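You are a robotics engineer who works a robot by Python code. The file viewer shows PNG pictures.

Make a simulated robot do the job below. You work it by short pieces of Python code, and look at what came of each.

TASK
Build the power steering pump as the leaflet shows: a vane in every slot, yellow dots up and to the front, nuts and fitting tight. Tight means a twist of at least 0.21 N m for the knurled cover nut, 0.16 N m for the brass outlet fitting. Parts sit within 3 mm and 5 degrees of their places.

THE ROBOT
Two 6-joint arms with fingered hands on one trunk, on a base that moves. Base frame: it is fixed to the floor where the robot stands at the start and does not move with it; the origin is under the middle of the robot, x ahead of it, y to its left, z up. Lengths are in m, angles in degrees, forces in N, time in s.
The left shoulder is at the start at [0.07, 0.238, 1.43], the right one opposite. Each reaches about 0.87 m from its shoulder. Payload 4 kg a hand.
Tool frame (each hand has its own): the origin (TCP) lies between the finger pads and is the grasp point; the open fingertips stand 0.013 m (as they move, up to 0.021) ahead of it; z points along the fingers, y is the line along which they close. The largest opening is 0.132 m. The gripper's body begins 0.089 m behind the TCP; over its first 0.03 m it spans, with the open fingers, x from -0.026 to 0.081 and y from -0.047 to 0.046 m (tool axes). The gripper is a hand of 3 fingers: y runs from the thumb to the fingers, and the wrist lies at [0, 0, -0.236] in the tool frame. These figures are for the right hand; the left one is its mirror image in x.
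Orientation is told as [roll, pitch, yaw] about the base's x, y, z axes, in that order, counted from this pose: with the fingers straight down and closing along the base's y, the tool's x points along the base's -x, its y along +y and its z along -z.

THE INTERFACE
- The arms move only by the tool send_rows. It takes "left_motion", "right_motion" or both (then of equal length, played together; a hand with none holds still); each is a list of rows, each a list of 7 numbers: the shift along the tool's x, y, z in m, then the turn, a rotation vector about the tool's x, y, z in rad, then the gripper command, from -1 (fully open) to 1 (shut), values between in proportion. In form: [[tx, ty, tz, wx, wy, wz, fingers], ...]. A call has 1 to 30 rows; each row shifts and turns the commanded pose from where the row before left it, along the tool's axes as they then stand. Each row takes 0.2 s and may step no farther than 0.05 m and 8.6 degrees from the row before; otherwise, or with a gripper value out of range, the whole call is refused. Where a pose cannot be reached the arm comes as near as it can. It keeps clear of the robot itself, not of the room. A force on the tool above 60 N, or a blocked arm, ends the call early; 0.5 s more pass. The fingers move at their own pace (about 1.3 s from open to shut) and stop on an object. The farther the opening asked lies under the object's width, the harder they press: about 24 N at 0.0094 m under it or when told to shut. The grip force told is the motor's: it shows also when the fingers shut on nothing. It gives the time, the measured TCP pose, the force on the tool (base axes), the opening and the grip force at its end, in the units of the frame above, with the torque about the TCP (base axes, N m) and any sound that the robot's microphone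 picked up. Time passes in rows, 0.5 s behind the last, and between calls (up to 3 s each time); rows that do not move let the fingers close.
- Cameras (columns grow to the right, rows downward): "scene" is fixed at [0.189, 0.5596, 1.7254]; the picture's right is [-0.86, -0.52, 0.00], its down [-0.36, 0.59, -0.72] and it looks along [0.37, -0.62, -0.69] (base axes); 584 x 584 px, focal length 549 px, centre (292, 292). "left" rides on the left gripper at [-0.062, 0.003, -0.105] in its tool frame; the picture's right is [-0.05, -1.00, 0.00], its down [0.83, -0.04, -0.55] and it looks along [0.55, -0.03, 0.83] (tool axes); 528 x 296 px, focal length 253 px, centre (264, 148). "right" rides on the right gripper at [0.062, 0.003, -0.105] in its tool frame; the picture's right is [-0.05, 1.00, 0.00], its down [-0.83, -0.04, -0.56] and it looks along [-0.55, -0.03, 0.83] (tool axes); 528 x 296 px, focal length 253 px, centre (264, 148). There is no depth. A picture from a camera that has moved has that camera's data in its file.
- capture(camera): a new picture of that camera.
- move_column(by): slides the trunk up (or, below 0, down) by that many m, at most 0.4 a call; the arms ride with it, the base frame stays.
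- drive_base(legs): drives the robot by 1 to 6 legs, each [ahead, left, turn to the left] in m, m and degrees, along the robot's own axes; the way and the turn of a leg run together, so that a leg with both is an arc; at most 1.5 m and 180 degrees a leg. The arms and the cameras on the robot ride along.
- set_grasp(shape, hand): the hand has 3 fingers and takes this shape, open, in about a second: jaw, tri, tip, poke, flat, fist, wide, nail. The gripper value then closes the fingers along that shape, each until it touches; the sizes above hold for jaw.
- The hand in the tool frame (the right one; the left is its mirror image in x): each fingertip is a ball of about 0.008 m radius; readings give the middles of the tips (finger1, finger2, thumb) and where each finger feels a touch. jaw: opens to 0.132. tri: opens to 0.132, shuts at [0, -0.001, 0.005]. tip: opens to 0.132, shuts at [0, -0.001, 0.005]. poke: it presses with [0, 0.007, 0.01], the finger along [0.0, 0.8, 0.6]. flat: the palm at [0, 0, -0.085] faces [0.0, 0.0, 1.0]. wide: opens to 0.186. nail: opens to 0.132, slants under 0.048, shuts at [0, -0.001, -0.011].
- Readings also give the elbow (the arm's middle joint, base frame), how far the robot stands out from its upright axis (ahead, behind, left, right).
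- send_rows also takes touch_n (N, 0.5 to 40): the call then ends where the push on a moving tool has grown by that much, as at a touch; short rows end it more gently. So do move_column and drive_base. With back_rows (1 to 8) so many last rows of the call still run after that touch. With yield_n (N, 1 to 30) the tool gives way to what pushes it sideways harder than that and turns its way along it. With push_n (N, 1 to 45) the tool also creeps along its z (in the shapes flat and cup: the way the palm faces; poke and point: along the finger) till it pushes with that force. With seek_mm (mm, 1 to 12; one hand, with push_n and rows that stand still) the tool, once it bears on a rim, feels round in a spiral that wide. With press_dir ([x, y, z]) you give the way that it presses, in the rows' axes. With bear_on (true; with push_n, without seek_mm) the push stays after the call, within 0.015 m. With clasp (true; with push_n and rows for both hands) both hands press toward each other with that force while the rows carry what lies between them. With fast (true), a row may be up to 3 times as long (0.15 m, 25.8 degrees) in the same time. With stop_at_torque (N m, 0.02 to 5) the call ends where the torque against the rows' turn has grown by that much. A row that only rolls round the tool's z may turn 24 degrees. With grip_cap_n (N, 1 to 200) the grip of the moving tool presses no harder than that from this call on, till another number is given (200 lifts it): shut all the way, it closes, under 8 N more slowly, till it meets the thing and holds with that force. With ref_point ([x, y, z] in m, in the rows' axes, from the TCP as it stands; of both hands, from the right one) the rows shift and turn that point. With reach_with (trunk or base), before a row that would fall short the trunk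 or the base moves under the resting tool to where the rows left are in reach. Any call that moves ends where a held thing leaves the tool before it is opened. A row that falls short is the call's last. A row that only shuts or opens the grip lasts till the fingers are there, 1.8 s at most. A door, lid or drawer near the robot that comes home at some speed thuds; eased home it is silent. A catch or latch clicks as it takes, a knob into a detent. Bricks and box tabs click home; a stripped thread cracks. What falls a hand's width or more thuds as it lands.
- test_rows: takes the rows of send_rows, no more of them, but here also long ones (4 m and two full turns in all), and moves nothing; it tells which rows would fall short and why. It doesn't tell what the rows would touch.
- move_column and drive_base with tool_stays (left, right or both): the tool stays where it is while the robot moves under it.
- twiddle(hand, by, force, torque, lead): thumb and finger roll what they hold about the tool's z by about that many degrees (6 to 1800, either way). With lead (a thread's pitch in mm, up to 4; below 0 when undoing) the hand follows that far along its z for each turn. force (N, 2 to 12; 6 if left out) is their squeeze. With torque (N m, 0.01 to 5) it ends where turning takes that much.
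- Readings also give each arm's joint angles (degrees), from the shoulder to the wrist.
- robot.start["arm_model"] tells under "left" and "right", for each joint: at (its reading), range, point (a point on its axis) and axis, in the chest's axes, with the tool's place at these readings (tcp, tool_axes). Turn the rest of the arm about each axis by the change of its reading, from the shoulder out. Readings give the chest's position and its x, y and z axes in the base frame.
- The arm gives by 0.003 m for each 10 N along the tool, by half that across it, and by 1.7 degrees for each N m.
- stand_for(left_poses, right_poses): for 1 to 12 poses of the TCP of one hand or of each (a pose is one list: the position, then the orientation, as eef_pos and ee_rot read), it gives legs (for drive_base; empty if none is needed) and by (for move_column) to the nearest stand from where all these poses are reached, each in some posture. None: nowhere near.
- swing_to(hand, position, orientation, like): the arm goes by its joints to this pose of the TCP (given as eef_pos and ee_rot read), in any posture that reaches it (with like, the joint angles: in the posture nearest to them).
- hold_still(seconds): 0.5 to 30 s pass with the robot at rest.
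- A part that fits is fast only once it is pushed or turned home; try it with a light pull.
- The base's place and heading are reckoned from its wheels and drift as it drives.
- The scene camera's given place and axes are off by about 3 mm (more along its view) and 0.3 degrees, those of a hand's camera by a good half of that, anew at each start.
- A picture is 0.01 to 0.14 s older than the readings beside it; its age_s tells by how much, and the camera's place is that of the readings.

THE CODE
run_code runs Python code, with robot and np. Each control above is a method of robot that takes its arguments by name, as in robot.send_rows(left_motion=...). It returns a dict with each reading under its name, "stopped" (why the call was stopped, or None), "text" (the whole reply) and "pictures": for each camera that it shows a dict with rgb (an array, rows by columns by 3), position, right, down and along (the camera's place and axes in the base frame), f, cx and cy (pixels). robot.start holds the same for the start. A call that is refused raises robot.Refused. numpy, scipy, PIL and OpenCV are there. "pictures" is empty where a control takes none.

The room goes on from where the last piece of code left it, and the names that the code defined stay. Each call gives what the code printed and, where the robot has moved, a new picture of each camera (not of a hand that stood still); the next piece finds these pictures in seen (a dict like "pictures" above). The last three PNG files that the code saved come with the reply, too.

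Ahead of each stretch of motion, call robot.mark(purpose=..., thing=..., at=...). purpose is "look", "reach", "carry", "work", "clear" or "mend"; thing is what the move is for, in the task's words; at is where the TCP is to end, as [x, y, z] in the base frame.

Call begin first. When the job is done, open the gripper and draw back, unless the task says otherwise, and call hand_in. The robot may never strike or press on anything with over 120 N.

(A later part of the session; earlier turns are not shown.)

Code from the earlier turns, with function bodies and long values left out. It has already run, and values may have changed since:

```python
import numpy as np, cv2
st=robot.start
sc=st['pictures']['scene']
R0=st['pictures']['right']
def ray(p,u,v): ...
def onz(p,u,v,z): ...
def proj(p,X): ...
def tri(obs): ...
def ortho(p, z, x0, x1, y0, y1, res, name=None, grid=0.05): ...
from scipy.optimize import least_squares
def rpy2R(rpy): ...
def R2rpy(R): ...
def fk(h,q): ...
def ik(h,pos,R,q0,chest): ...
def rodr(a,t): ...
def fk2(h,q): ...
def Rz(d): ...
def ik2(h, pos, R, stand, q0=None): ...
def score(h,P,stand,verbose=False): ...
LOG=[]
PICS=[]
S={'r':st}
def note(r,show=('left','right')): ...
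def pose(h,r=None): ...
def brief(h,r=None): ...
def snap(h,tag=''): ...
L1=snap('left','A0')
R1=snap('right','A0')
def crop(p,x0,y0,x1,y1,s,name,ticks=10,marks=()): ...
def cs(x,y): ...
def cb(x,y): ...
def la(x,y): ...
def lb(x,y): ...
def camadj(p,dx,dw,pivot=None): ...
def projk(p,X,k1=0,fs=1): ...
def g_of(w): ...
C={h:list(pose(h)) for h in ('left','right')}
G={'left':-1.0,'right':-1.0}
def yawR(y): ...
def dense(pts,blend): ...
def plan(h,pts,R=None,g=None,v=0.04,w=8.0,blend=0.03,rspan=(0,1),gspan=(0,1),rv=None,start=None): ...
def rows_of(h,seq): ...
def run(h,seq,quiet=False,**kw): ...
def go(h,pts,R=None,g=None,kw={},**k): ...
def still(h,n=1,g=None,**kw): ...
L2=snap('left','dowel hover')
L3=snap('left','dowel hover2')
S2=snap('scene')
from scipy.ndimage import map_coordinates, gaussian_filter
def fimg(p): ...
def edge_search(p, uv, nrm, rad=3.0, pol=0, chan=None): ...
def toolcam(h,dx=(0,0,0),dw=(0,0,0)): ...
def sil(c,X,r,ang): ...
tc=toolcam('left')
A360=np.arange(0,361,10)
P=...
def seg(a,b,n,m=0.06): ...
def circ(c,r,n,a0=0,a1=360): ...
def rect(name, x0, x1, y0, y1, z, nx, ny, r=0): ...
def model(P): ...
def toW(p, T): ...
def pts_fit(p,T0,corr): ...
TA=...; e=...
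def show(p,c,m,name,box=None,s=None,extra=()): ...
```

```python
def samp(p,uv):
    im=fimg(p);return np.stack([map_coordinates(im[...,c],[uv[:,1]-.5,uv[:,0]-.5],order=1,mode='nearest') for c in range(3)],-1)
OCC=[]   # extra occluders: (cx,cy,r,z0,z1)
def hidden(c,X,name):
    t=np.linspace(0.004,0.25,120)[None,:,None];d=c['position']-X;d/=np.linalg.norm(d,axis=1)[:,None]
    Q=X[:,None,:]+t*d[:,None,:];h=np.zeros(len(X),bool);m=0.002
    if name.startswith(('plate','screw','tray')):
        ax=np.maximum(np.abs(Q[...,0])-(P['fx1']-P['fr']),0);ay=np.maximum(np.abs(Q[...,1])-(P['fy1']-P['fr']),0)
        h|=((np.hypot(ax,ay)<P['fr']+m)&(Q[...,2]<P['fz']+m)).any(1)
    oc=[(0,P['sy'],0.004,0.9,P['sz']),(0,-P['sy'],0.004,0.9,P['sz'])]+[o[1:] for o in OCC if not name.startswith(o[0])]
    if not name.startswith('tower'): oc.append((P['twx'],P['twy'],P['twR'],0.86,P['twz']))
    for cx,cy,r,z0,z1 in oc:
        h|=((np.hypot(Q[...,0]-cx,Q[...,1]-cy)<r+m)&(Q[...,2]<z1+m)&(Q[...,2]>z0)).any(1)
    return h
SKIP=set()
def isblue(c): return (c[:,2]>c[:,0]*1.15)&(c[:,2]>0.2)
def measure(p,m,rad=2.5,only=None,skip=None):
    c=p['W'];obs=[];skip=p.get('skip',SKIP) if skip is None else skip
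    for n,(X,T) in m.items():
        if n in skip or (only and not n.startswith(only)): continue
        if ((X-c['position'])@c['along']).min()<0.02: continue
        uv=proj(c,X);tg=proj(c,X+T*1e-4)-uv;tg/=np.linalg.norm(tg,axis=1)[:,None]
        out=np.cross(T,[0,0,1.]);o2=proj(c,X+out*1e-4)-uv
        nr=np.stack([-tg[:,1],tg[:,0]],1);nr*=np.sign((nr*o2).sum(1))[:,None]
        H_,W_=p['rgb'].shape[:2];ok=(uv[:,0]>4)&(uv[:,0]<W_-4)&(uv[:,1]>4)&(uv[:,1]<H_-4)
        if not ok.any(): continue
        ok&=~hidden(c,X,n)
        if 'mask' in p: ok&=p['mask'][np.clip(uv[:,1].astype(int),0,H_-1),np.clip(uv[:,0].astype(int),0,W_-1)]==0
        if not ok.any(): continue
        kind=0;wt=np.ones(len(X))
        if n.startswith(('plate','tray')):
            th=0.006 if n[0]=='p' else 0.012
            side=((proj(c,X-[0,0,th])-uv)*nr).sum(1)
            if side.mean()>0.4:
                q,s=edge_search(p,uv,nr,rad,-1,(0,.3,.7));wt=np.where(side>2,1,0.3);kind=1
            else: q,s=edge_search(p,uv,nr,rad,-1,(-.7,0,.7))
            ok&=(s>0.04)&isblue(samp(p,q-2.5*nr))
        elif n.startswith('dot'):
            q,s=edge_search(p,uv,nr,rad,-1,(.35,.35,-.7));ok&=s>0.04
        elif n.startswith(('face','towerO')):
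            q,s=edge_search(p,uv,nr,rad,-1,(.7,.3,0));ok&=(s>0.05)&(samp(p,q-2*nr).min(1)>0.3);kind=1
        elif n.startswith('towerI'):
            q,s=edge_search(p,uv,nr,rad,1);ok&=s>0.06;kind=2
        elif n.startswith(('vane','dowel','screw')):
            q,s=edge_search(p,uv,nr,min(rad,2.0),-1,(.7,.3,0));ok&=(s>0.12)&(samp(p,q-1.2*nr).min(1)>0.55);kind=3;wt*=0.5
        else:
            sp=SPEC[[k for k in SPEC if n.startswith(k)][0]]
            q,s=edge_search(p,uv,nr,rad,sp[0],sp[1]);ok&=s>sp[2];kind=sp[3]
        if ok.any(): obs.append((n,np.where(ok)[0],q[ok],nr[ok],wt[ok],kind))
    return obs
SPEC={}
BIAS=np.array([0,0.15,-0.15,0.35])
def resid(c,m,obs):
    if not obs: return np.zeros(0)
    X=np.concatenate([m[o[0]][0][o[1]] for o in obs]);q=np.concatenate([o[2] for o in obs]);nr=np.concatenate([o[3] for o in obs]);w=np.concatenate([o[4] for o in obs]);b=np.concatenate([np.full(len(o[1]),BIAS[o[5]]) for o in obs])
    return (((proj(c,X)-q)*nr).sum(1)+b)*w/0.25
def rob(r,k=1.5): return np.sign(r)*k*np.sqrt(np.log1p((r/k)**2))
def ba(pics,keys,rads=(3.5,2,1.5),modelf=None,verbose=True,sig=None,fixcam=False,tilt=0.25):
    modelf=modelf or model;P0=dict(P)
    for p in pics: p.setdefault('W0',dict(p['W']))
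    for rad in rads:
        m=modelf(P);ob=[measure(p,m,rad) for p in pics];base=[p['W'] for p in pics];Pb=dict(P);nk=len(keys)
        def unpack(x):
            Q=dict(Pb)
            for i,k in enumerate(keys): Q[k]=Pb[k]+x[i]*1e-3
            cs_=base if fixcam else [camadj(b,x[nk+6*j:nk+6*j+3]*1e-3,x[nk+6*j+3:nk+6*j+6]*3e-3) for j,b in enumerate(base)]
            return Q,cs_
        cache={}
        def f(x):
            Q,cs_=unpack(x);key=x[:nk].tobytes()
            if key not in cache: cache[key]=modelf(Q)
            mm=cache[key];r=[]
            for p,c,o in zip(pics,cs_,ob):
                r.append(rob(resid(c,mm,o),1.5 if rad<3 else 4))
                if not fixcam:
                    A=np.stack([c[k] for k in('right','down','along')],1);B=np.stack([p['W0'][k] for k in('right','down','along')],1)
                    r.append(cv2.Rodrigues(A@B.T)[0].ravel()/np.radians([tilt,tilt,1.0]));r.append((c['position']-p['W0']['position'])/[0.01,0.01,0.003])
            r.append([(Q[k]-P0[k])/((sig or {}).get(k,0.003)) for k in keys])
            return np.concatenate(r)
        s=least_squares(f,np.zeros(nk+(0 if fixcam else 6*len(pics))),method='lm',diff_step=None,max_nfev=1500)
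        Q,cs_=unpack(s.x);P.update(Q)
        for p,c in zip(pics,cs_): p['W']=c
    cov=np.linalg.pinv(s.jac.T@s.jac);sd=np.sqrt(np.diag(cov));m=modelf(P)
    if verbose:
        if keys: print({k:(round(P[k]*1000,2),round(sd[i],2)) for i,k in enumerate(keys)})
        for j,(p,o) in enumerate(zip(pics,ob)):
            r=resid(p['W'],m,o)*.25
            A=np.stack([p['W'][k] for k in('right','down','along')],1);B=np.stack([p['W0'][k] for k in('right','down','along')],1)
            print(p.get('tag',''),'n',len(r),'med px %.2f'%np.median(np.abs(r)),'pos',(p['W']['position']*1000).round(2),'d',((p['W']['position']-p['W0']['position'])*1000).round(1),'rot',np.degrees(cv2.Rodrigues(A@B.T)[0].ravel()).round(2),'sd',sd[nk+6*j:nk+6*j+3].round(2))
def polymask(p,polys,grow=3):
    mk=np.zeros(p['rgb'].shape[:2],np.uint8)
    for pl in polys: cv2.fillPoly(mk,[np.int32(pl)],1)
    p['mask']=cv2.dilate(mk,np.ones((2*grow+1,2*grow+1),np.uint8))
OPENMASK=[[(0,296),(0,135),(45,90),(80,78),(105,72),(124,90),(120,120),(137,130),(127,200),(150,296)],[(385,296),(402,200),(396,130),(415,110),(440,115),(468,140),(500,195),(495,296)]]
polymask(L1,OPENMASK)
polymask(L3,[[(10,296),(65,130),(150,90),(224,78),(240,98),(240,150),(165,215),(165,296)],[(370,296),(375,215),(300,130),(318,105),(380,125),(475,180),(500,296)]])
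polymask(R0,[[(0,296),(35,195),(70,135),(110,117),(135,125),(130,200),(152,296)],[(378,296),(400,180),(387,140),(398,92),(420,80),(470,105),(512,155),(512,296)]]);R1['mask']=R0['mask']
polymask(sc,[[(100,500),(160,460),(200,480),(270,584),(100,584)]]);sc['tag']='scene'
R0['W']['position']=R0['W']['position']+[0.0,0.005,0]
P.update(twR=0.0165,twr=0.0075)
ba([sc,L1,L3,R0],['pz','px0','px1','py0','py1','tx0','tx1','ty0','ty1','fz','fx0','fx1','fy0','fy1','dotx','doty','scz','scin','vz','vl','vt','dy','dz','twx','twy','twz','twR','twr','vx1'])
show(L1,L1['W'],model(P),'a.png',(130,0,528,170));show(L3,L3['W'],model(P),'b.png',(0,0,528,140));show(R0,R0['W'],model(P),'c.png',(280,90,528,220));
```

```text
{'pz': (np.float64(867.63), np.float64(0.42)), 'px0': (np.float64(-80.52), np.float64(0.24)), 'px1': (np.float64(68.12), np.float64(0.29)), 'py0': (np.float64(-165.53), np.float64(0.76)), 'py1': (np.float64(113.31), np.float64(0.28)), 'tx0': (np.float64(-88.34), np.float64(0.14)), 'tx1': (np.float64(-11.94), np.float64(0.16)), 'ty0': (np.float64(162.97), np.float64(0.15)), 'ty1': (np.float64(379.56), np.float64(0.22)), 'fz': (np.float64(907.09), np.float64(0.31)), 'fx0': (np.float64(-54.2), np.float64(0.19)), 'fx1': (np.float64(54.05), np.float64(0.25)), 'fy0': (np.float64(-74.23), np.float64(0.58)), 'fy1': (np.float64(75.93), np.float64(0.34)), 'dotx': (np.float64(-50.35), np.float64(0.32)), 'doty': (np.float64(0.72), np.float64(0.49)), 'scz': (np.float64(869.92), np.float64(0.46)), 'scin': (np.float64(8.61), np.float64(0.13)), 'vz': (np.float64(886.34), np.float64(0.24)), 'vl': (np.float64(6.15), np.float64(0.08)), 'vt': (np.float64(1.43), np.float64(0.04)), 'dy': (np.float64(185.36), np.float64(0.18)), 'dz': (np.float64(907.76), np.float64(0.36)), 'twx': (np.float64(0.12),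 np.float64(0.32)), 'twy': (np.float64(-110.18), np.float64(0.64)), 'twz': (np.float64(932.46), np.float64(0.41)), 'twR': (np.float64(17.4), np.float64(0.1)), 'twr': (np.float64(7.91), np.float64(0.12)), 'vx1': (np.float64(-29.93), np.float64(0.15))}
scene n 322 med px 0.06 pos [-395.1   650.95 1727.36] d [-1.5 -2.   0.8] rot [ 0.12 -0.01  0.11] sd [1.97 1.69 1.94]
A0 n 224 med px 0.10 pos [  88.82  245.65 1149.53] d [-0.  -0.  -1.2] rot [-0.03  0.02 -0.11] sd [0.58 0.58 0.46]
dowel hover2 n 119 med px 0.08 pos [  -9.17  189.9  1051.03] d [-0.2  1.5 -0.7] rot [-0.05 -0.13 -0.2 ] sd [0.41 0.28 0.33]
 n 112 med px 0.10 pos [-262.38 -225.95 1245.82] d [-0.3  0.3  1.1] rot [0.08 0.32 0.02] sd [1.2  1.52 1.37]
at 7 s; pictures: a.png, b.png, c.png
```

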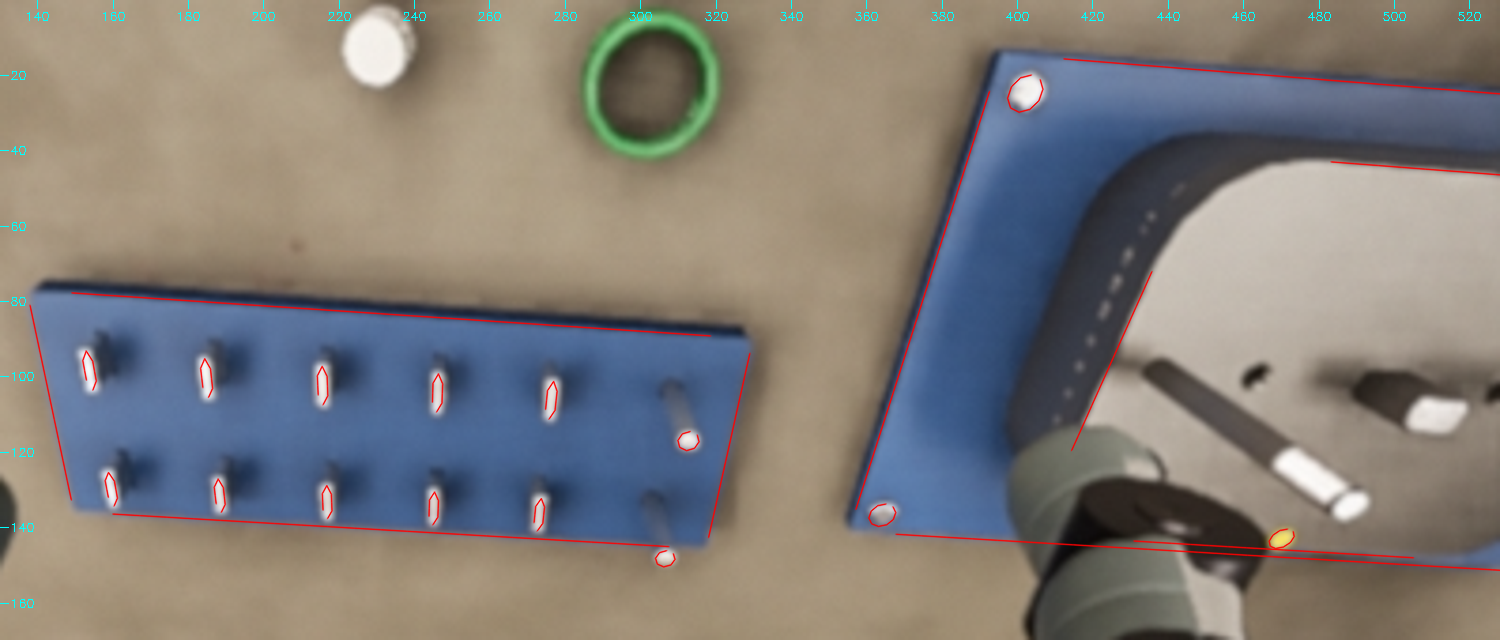

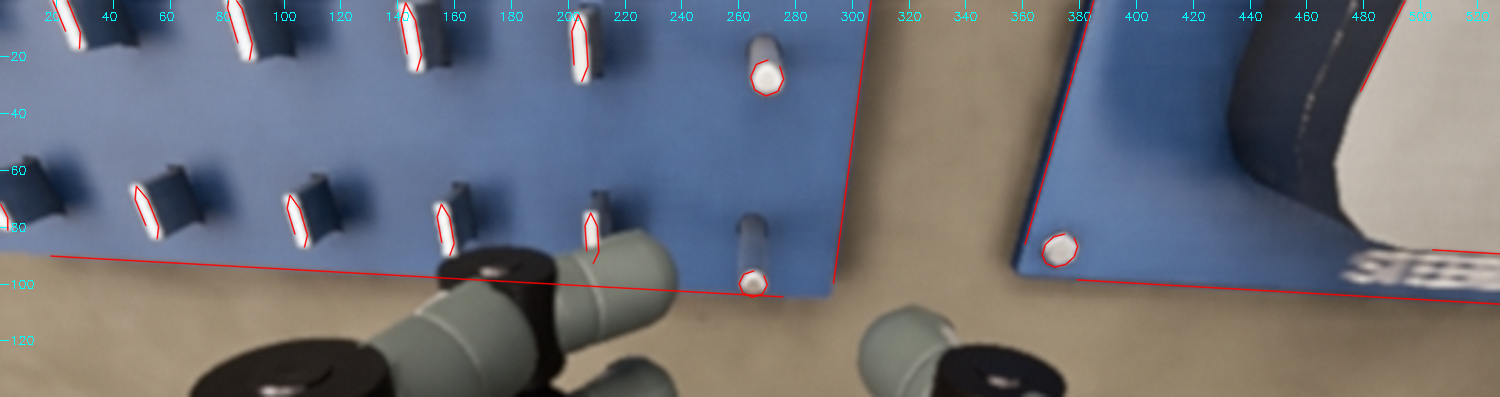

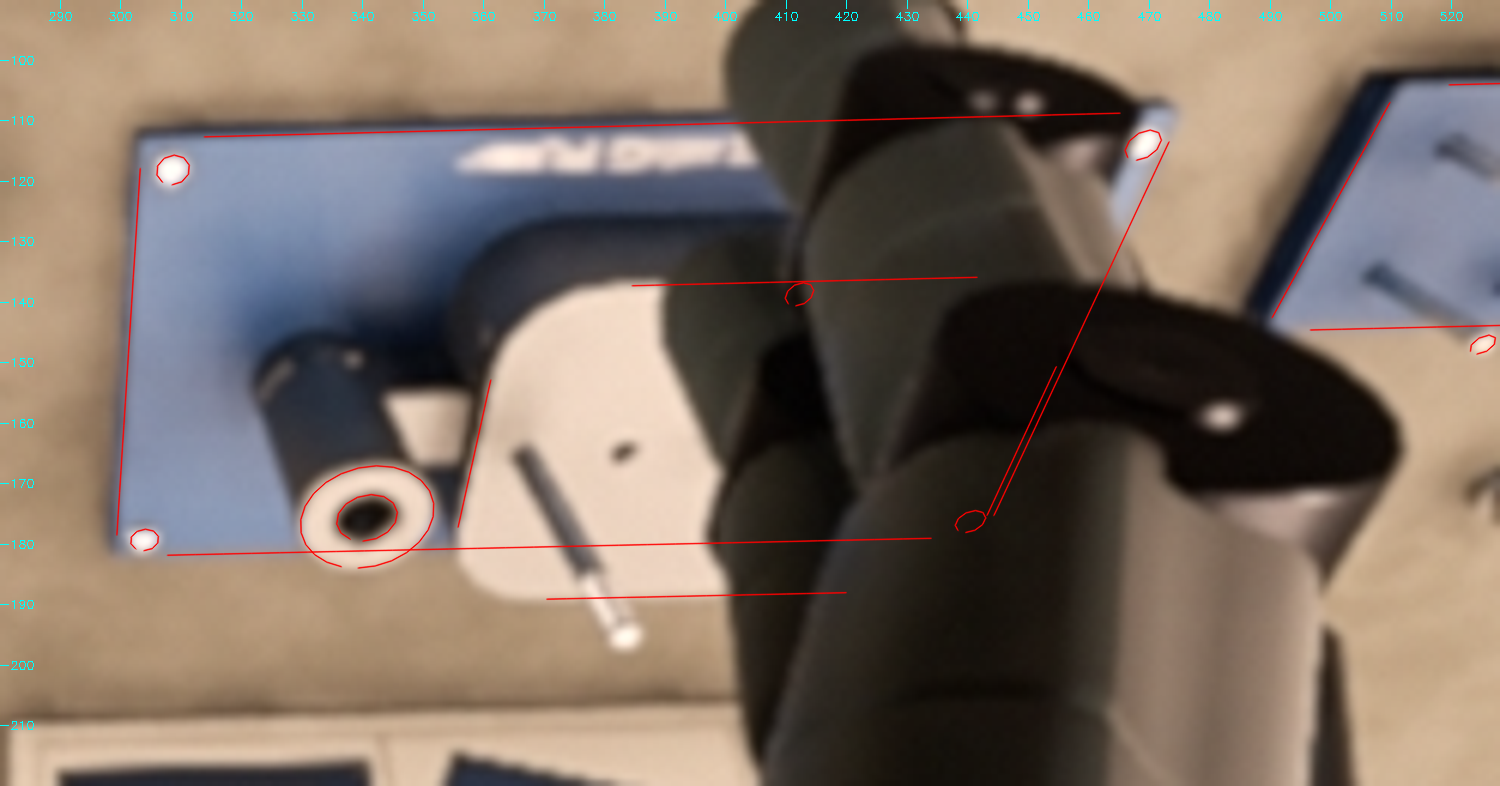

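```python
MOUNT={'left':toolcam('left',(0.0028,-0.0001,-0.0008)),'right':toolcam('right')}
def cR(c): return np.stack([c[k] for k in('right','down','along')],1)
def toolW(p):
    mt=MOUNT[p['cam']];R=cR(p['W'])@cR(mt).T
    return p['W']['position']-R@mt['position'],R
def yaw_of(R): return R2rpy(R)[2]
MAP={}  # per hand: (theta, offset): commanded = Rz(theta) W + offset
def setmap(p,theta=None):
    h=p['cam'];tp,tR=toolW(p);cp,cRm=p['C']
    th=((yaw_of(cRm)-yaw_of(tR)+180)%360-180) if theta is None else theta
    MAP[h]=(th,cp-Rz(th)@tp);print('tool in W',(tp*1000).round(2),R2rpy(tR).round(2),'map',round(th,2),(MAP[h][1]*1000).round(2))
def O(h,X): return Rz(MAP[h][0])@np.array(X,float)+MAP[h][1]
def OR(h,yaw): return yawR(yaw+MAP[h][0])
def inW(h): return Rz(-MAP[h][0])@(C[h][0]-MAP[h][1]),yaw_of(C[h][1])-MAP[h][0]
def snap(h,tag=''):
    p=robot.capture(camera=h)['pictures'][h];p['tag']=tag;p['cam']=h
    if h!='scene':
        rr=S['r'];p['tp'],p['tR']=pose(h,rr);p['w']=rr[h+'_grip_width'];p['C']=(C[h][0].copy(),C[h][1].copy());p['tips']=rr[h+'_fingertips']
        if h in MAP:
            th,off=MAP[h];R=Rz(-th)@p['tR'];mt=MOUNT[h];tp=Rz(-th)@(C[h][0]-off)
            p['W']=dict(position=tp+R@mt['position'],right=R@mt['right'],down=R@mt['down'],along=R@mt['along'],f=p['f'],cx=p['cx'],cy=p['cy'])
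    else: p['W']=sc['W']
    PICS.append(p);return p
L3['C']=(C['left'][0].copy(),C['left'][1].copy());setmap(L3)
tgt=O('left',(-0.064,0.1859,0.9055))
robot.mark(purpose='reach',thing='dowel',at=list(tgt))
r=go('left',[O('left',(-0.064,0.1859,0.925)),tgt],OR('left',0),g_of(0.018),v=0.015)
print(r['left_fingertips'])
L4=snap('left','dowel at grip');L4['mask']=L3['mask']
ba([L4],[]);setmap(L4)
show(L4,L4['W'],model(P),'a.png',(170,40,370,180),extra=[sil(MOUNT['left'],X,0.008,A360) for X in r['left_fingertips']]);
```

```text
tool in W [-68.56 186.34 945.36] [-0.06  0.12  0.53] map -1.53 [ 573.07 -114.1    -0.36]
t 8.5 left [0.5121 0.0748 0.9062] [0.0, 0.1, -1.4] F [-0.7, -0.3, -0.5] T [0.02, 0.03, -0.02] w 0.018 g 0.1 stop: None
   meas-cmd mm [-1.9  1.4  1.1] deg [0.   0.1  0.13]
    ["left joints allow a turn about the tool's z of: [260.0, -70.0]"]
[[-0.0114, 0.0132, 0.0041], [0.0122, 0.0128, 0.0041], [-0.0002, -0.0138, 0.0028]]
dowel at grip n 87 med px 0.11 pos [  -2.9   189.32 1010.25] d [ 1.7  0.4 -0.9] rot [-0.12  0.37 -0.17] sd [0.25 0.17 0.1 ]
tool in W [-62.97 186.23 904.95] [-0.12  0.47 -0.05] map -1.48 [ 572.18 -114.36    0.2 ]
at 9 s; pictures: scene, left, a.png
```

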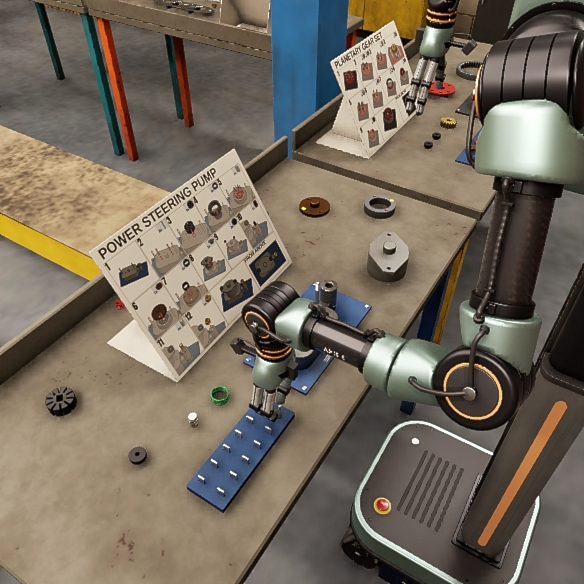

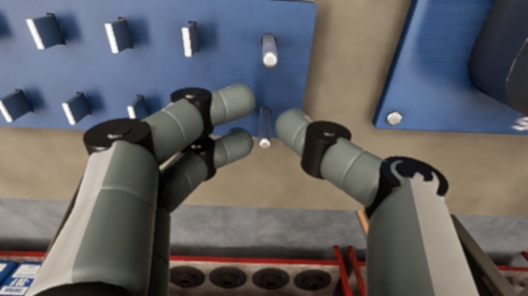

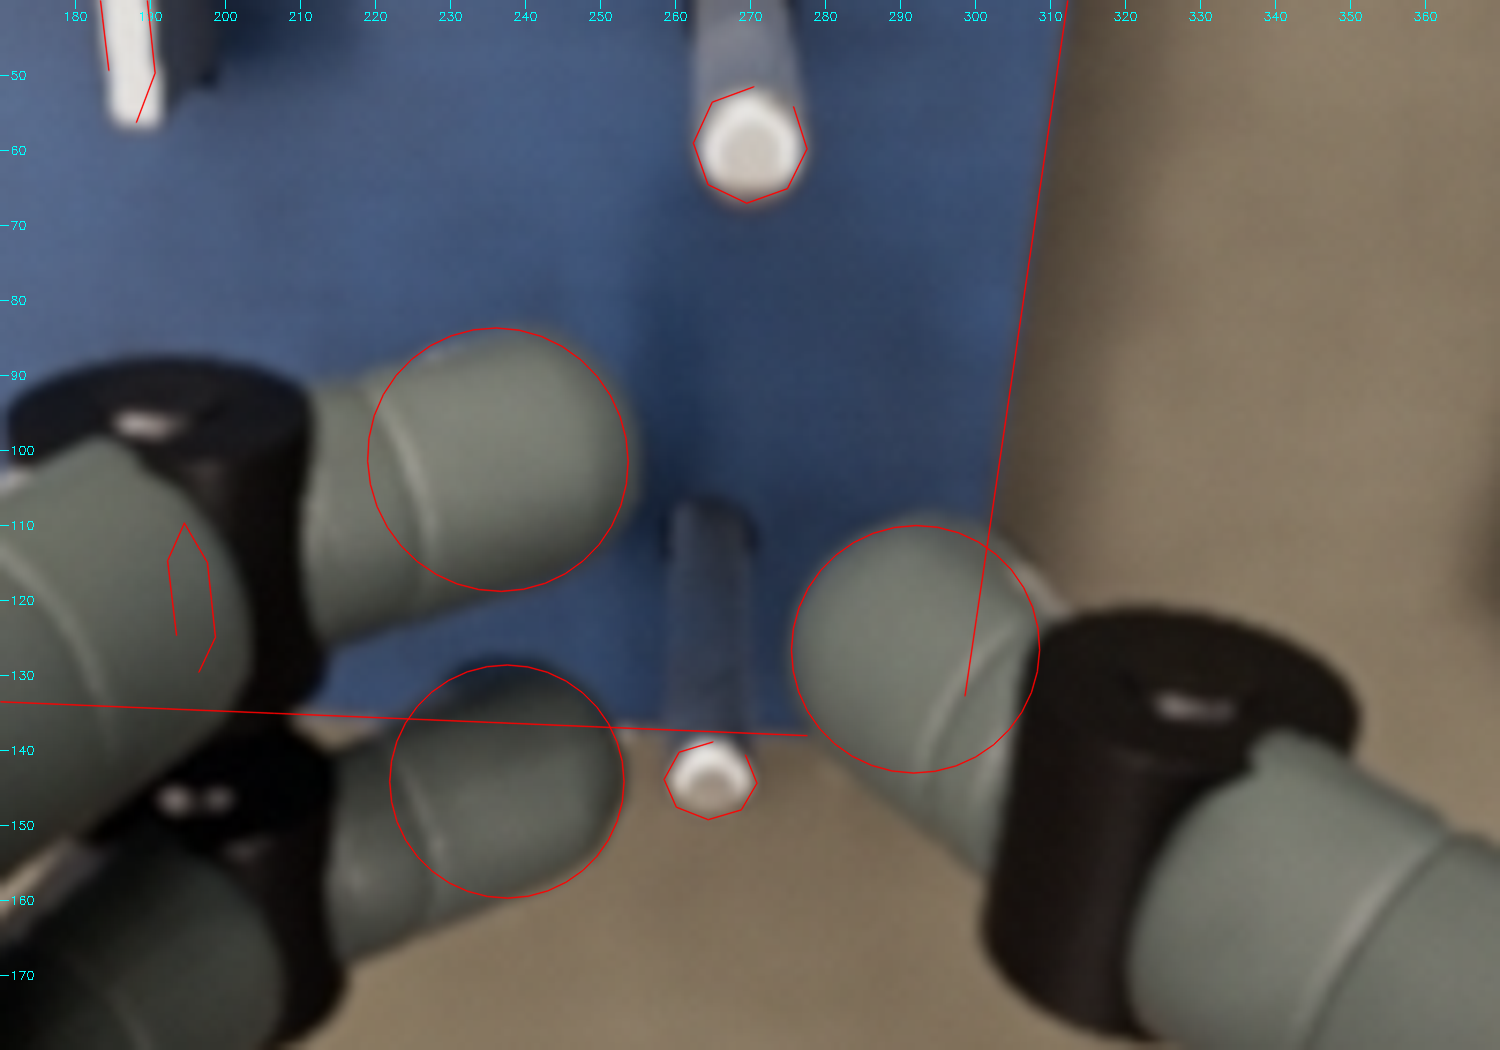

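```python
r=still('left',1,g=1.0,grip_cap_n=10)
print(r['text'])
L5=snap('left','dowel gripped')
crop(L5,190,60,340,180,9,'a.png',marks=[sil(MOUNT['left'],X,0.008,A360) for X in r['left_fingertips']]);
```

```text
t 9.9 left [0.5119 0.0749 0.9061] [0.0, 0.1, -1.4] F [-0.8, 0.0, 0.4] T [0.03, 0.01, 0.0] w 0.0 g 9.5 stop: None
   meas-cmd mm [-2.1  1.5  1. ] deg [0.   0.1  0.13]
    ["left joints allow a turn about the tool's z of: [260.0, -70.0]"]
time_s: 9.9
left_eef_pos: [0.5119, 0.0749, 0.9061]
left_ee_rot: [0.0, 0.1, -1.4]
left_ft_force: [-0.8, 0.0, 0.4]
left_mean force: [-0.06, 0.16, 0.06]
left_torque: [0.03, 0.01, 0.0]
left_grip_width: 0.0
left_gripper_force: 9.5
left_shape: tip
left_fingertips: [[-0.012, 0.004, 0.0031], [0.012, 0.0068, 0.0049], [-0.0009, -0.0064, 0.0035]]
left_touch: [-, [0.0087, 0.002, 0.0047], [0.0029, -0.0029, 0.0037]]
left_joint angles: [-18.3, 27.3, 0.0, 102.5, 26.0, -83.0, 94.7]
left_elbow: [0.2016, 0.0962, 1.2128]
right_eef_pos: [0.5475, -0.6251, 1.1999]
right_ee_rot: [0.2, 0.2, -0.5]
right_ft_force: [1.5, -0.3, 0.2]
right_mean force: [0.04, -0.07, 0.22]
right_torque: [0.02, 0.0, 0.0]
right_grip_width: 0.132
right_gripper_force: 0.1
right_shape: jaw
right_fingertips: [[0.0118, 0.0745, 0.0055], [-0.0115, 0.0732, 0.0054], [0.0001, -0.0751, 0.0038]]
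right_joint angles: [-27.3, 132.7, 0.0, 132.9, -78.7, 41.8, 138.5]
right_elbow: [0.3799, -0.7644, 1.6697]
left joints allow a turn about the tool's z of: [260.0, -70.0]
trunk travel left (down, up): [-0.935, 0.005]
robot x, y, heading: [0.1886, -0.2891, -0.6]
stands out: [0.418, 0.258, 0.45, 0.554]
chest position: [0.1921, -0.2895, 1.4889]
chest axes: [[1.0, -0.0082, -0.0015], [0.0082, 1.0, 0.0001], [0.0015, -0.0001, 1.0]]
at 10 s; pictures: scene, left, a.png
```

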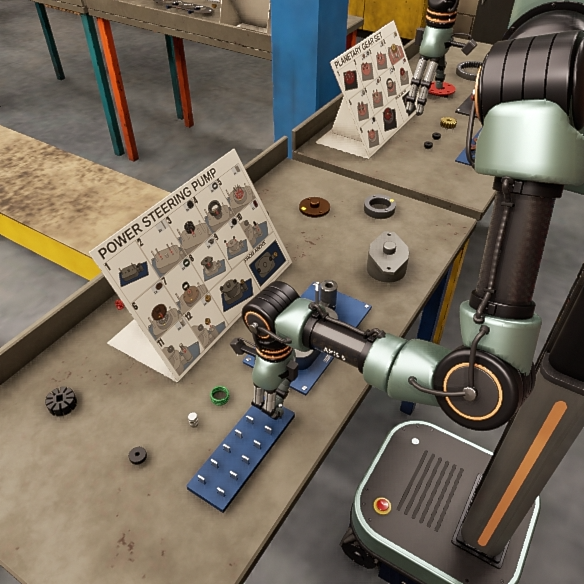

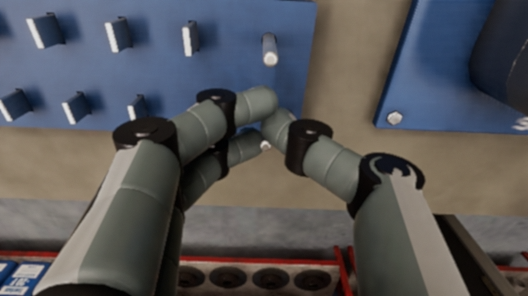

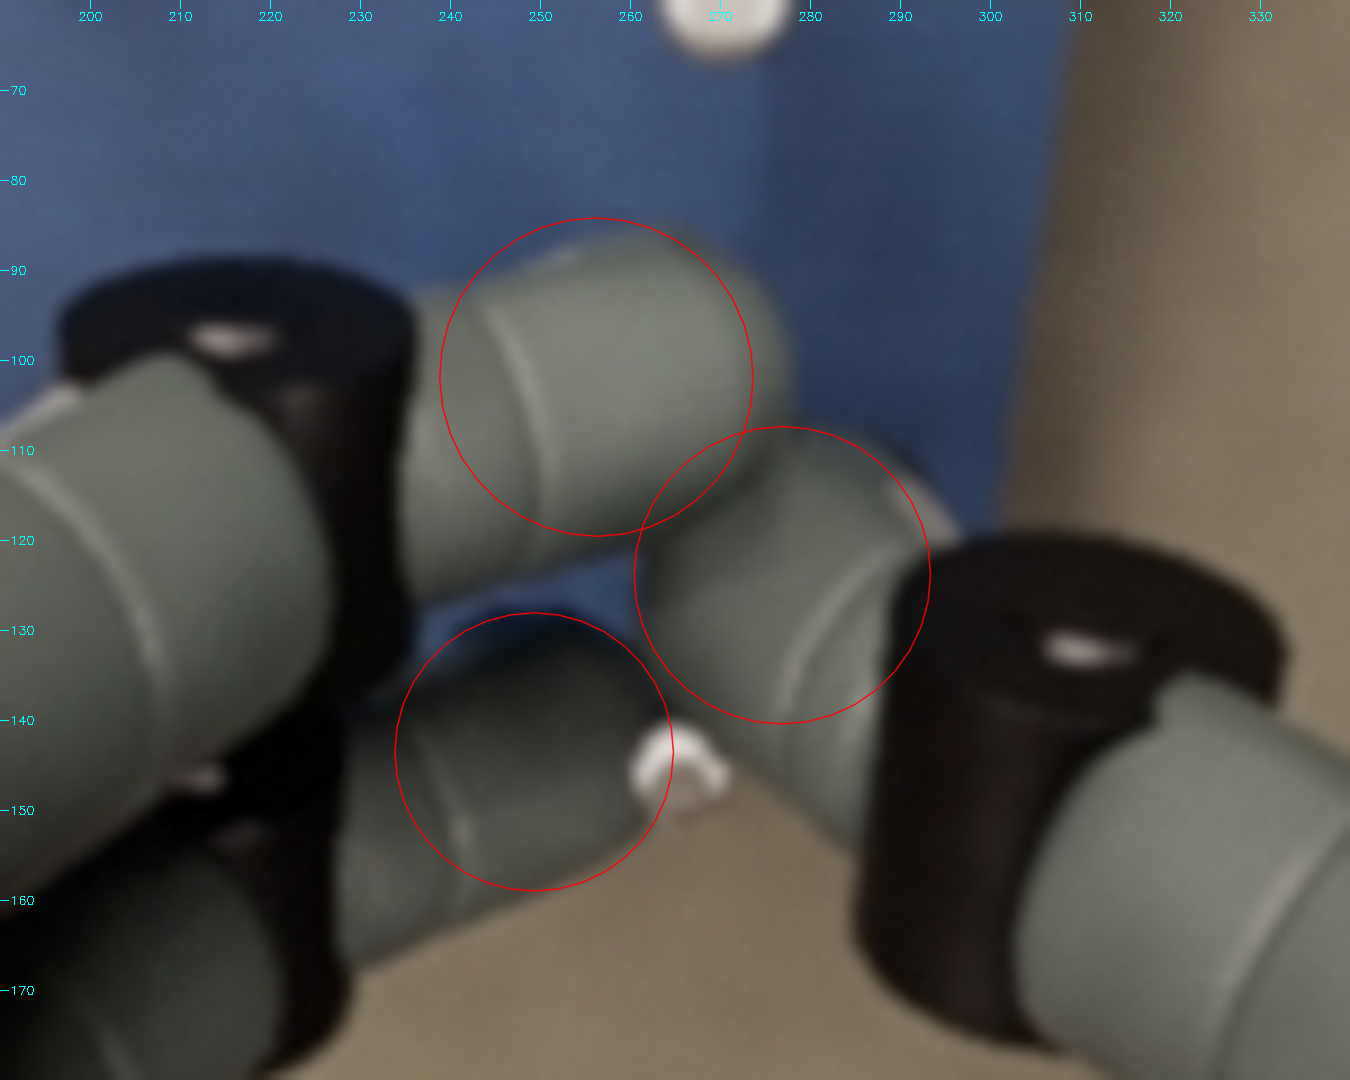

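```python
robot.mark(purpose='carry',thing='dowel',at=list(O('left',(0,0.029,0.94))))
c=C['left'][0]
r=go('left',[c+[0,0,0.045]],v=0.01)
print(r['left_fingertips'],r.get('left_touch'))
L6=snap('left','dowel lifted');S3=snap('scene')
crop(L6,190,40,340,180,7,'a.png',marks=[sil(MOUNT['left'],X,0.008,A360) for X in r['left_fingertips']]);crop(S3,235,360,305,440,12,'b.png');
```

```text
t 11.4 left [0.5123 0.0747 0.9519] [0.0, 0.1, -1.4] F [0.2, 0.2, 0.3] T [-0.01, 0.01, -0.02] w 0.0 g 10.1 stop: None
   meas-cmd mm [-1.7  1.3  1.8] deg [0.   0.1  0.13]
    ["left joints allow a turn about the tool's z of: [270.0, -70.0]"]
[[-0.012, 0.004, 0.0031], [0.012, 0.0068, 0.0049], [0.0001, -0.0058, 0.0033]] [None, [0.0089, 0.0016, 0.0038], [0.0026, -0.0014, 0.003]]
at 11 s; pictures: scene, left, a.png, b.png
```

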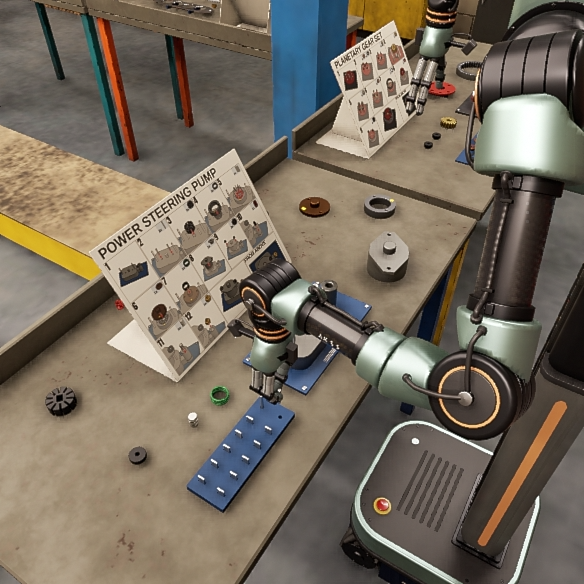

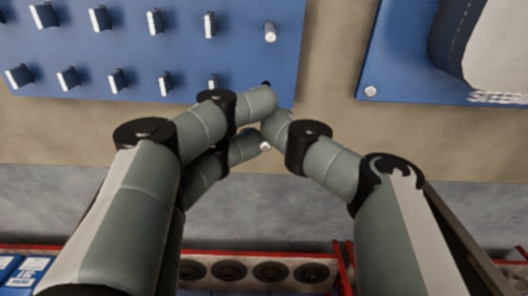

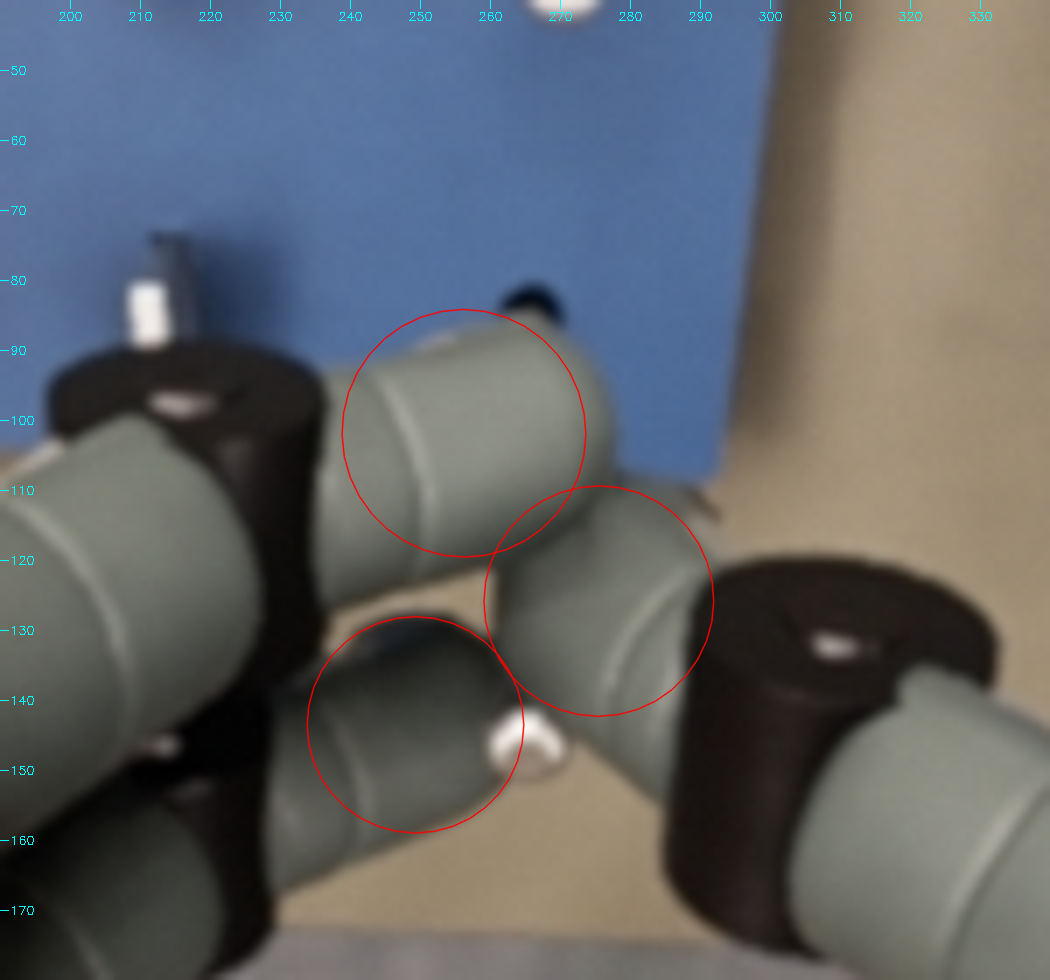

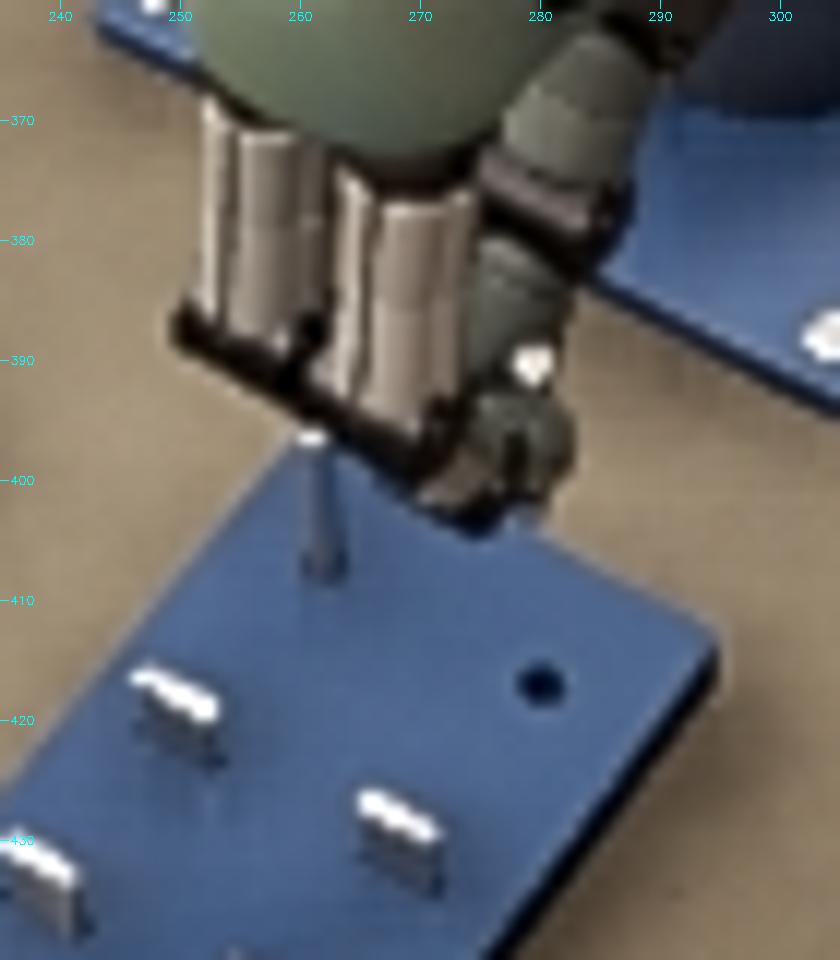

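```python
L6['mask']=L3['mask'];L5['mask']=L3['mask'];ba([L6],[]);setmap(L6)
r=go('left',[O('left',(-0.055,0.17,1.02)),O('left',(-0.012,0.05,1.03)),O('left',(0,0.028,1.01)),O('left',(0,0.028,0.985))],OR('left',-90),rspan=(0.05,0.75),blend=0.04)
print(r['left_fingertips'],r.get('left_touch'))
L7=snap('left','dowel over left hole');S4=snap('scene')
show(L7,L7['W'],model(P),'a.png');crop(S4,260,280,340,360,12,'b.png');
```

```text
dowel lifted n 121 med px 0.07 pos [  -2.99  190.56 1056.01] d [0.6 1.3 0.4] rot [-0.11  0.24 -0.07] sd [0.38 0.2  0.09]
tool in W [-62.82 187.45 950.57] [-0.11  0.34  0.02] map -1.54 [ 571.8  -115.63   -0.43]
t 14.9 left [ 0.5697 -0.0862  0.9867] [0.2, 0.1, -91.5] F [-0.1, 0.3, 0.4] T [-0.01, 0.01, 0.0] w 0.0 g 10.6 stop: None
   meas-cmd mm [-2.9  1.4  2.1] deg [ 0.09 -0.2   0.04]
    ["left joints allow a turn about the tool's z of: [160.0, -170.0]", 'heard: thud']
[[-0.0117, 0.0028, 0.0041], [0.0125, 0.0031, 0.0032], [0.0, -0.0045, 0.003]] None
at 15 s; pictures: scene, left, a.png, b.png
```

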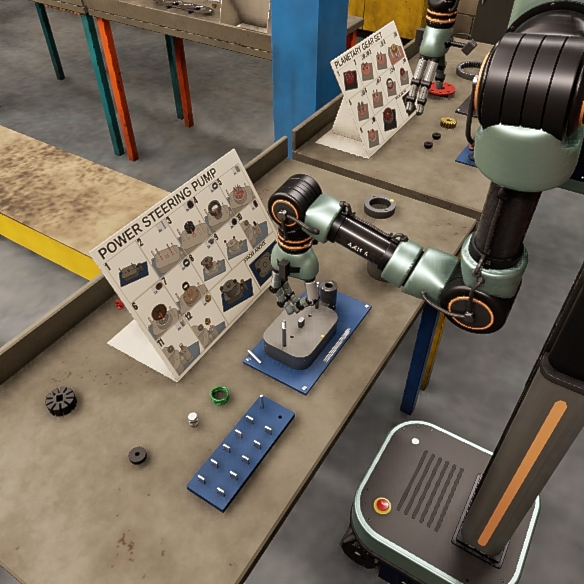

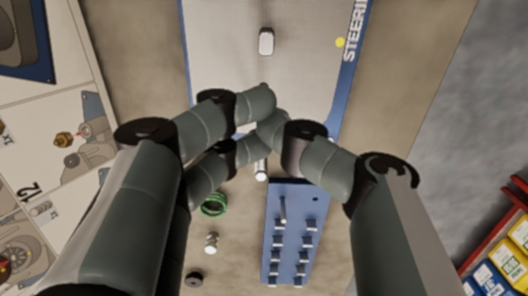

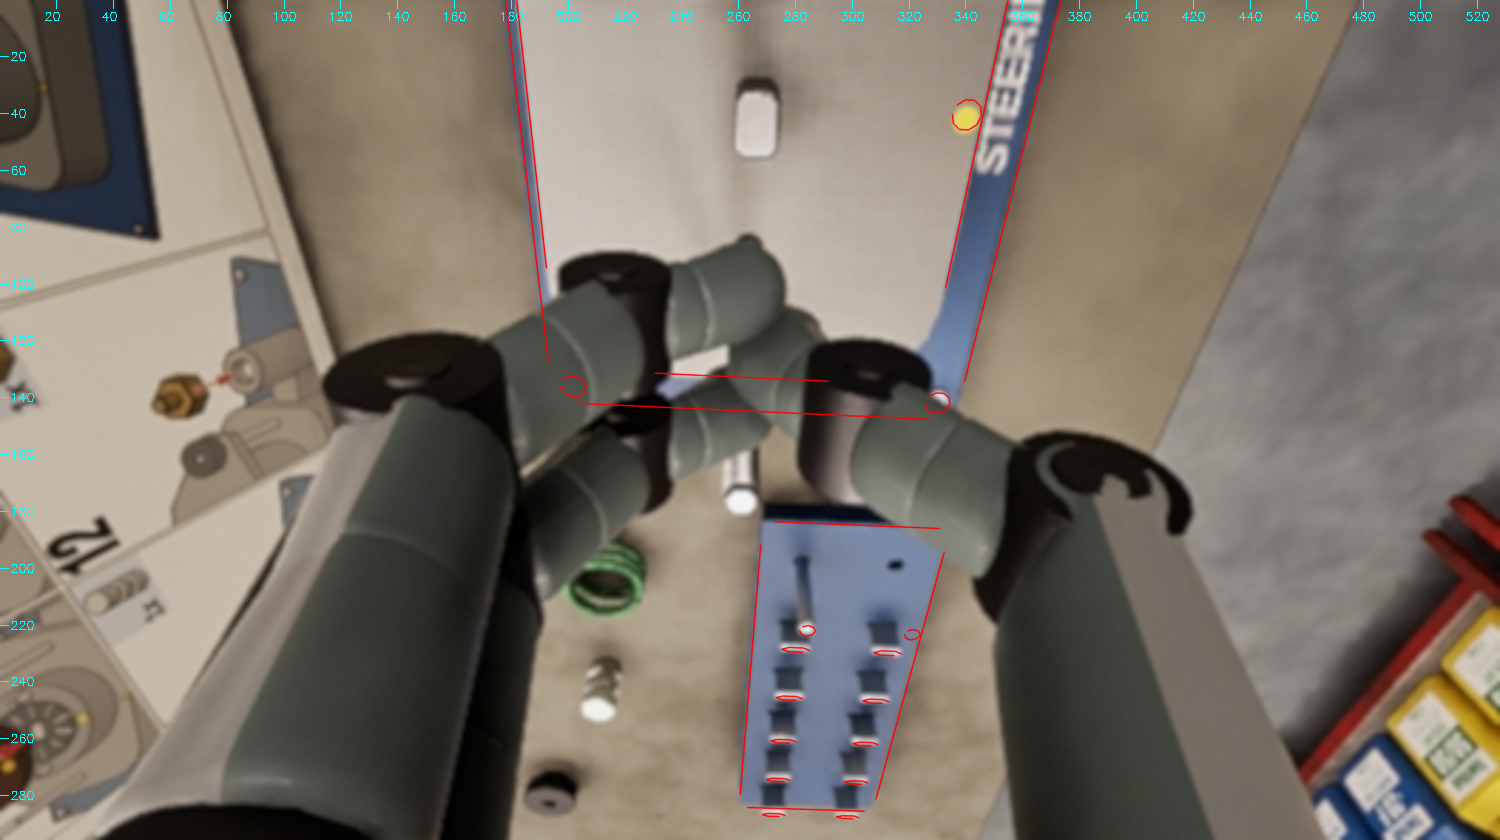

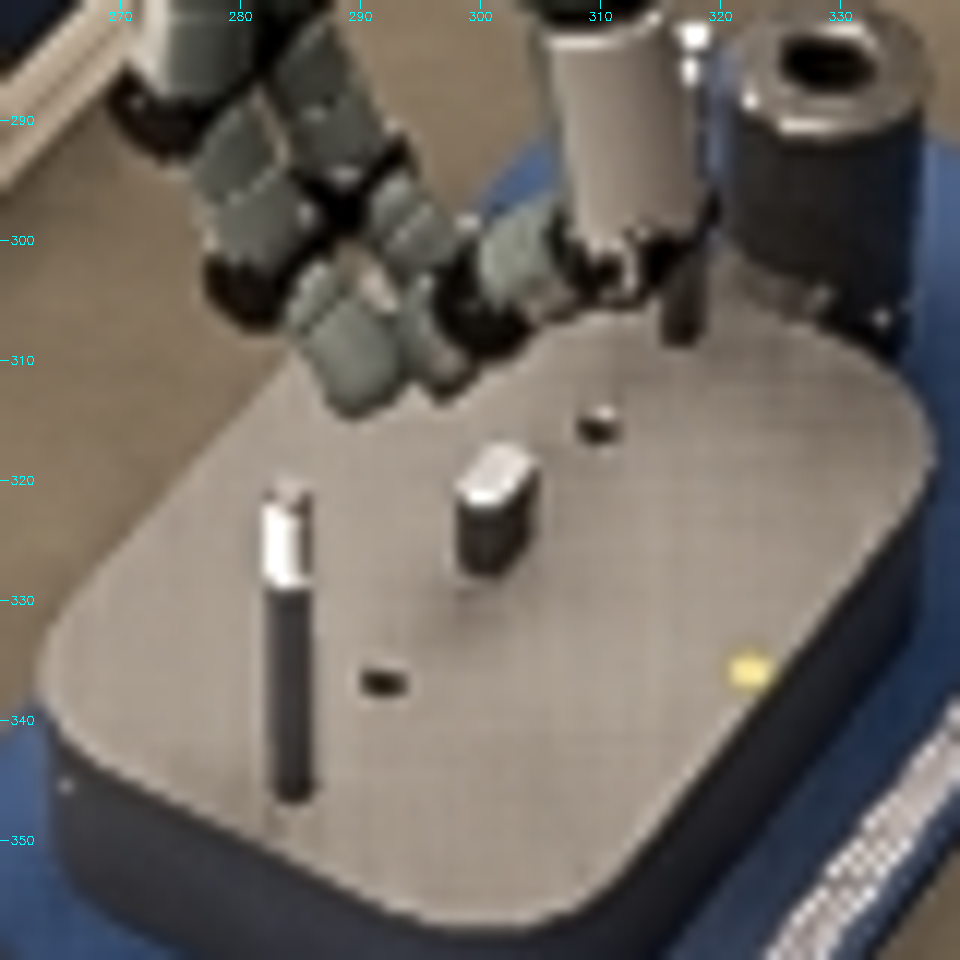

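```python
polymask(L7,[[(45,296),(112,130),(195,88),(268,82),(290,112),(325,122),(335,140),(420,160),(480,296),(352,296),(345,200),(280,175),(270,160),(195,210),(192,296)]])
SKIP.add('dowelN')
ba([L7],[]);setmap(L7)
crop(S4,235,335,285,380,20,'a.png',ticks=5)
print('top pred',proj(sc['W'],toolW(L6)[0]+toolW(L6)[1]@np.array([0.0077,-0.001,-0.0028])),'bottom',proj(sc['W'],toolW(L6)[0]+toolW(L6)[1]@np.array([0.0077,-0.001,0.041])))
crop(S3,268,380,292,410,35,'b.png',ticks=2)
crop(S4,255,225,335,320,11,'c.png');
```

```text
dowel over left hole n 176 med px 0.14 pos [   3.78  -32.49 1090.48] d [ 1.2 -1.1 -0.2] rot [ 0.22  0.4  -0.07] sd [0.29 0.17 0.13]
tool in W [  0.53  27.3  985.02] [ -0.2    0.32 -90.03] map -1.52 [ 571.3  -114.91   -0.45]
top pred [279.2367 390.8452] bottom [279.8359 405.6993]
at 15 s; pictures: a.png, b.png, c.png
```

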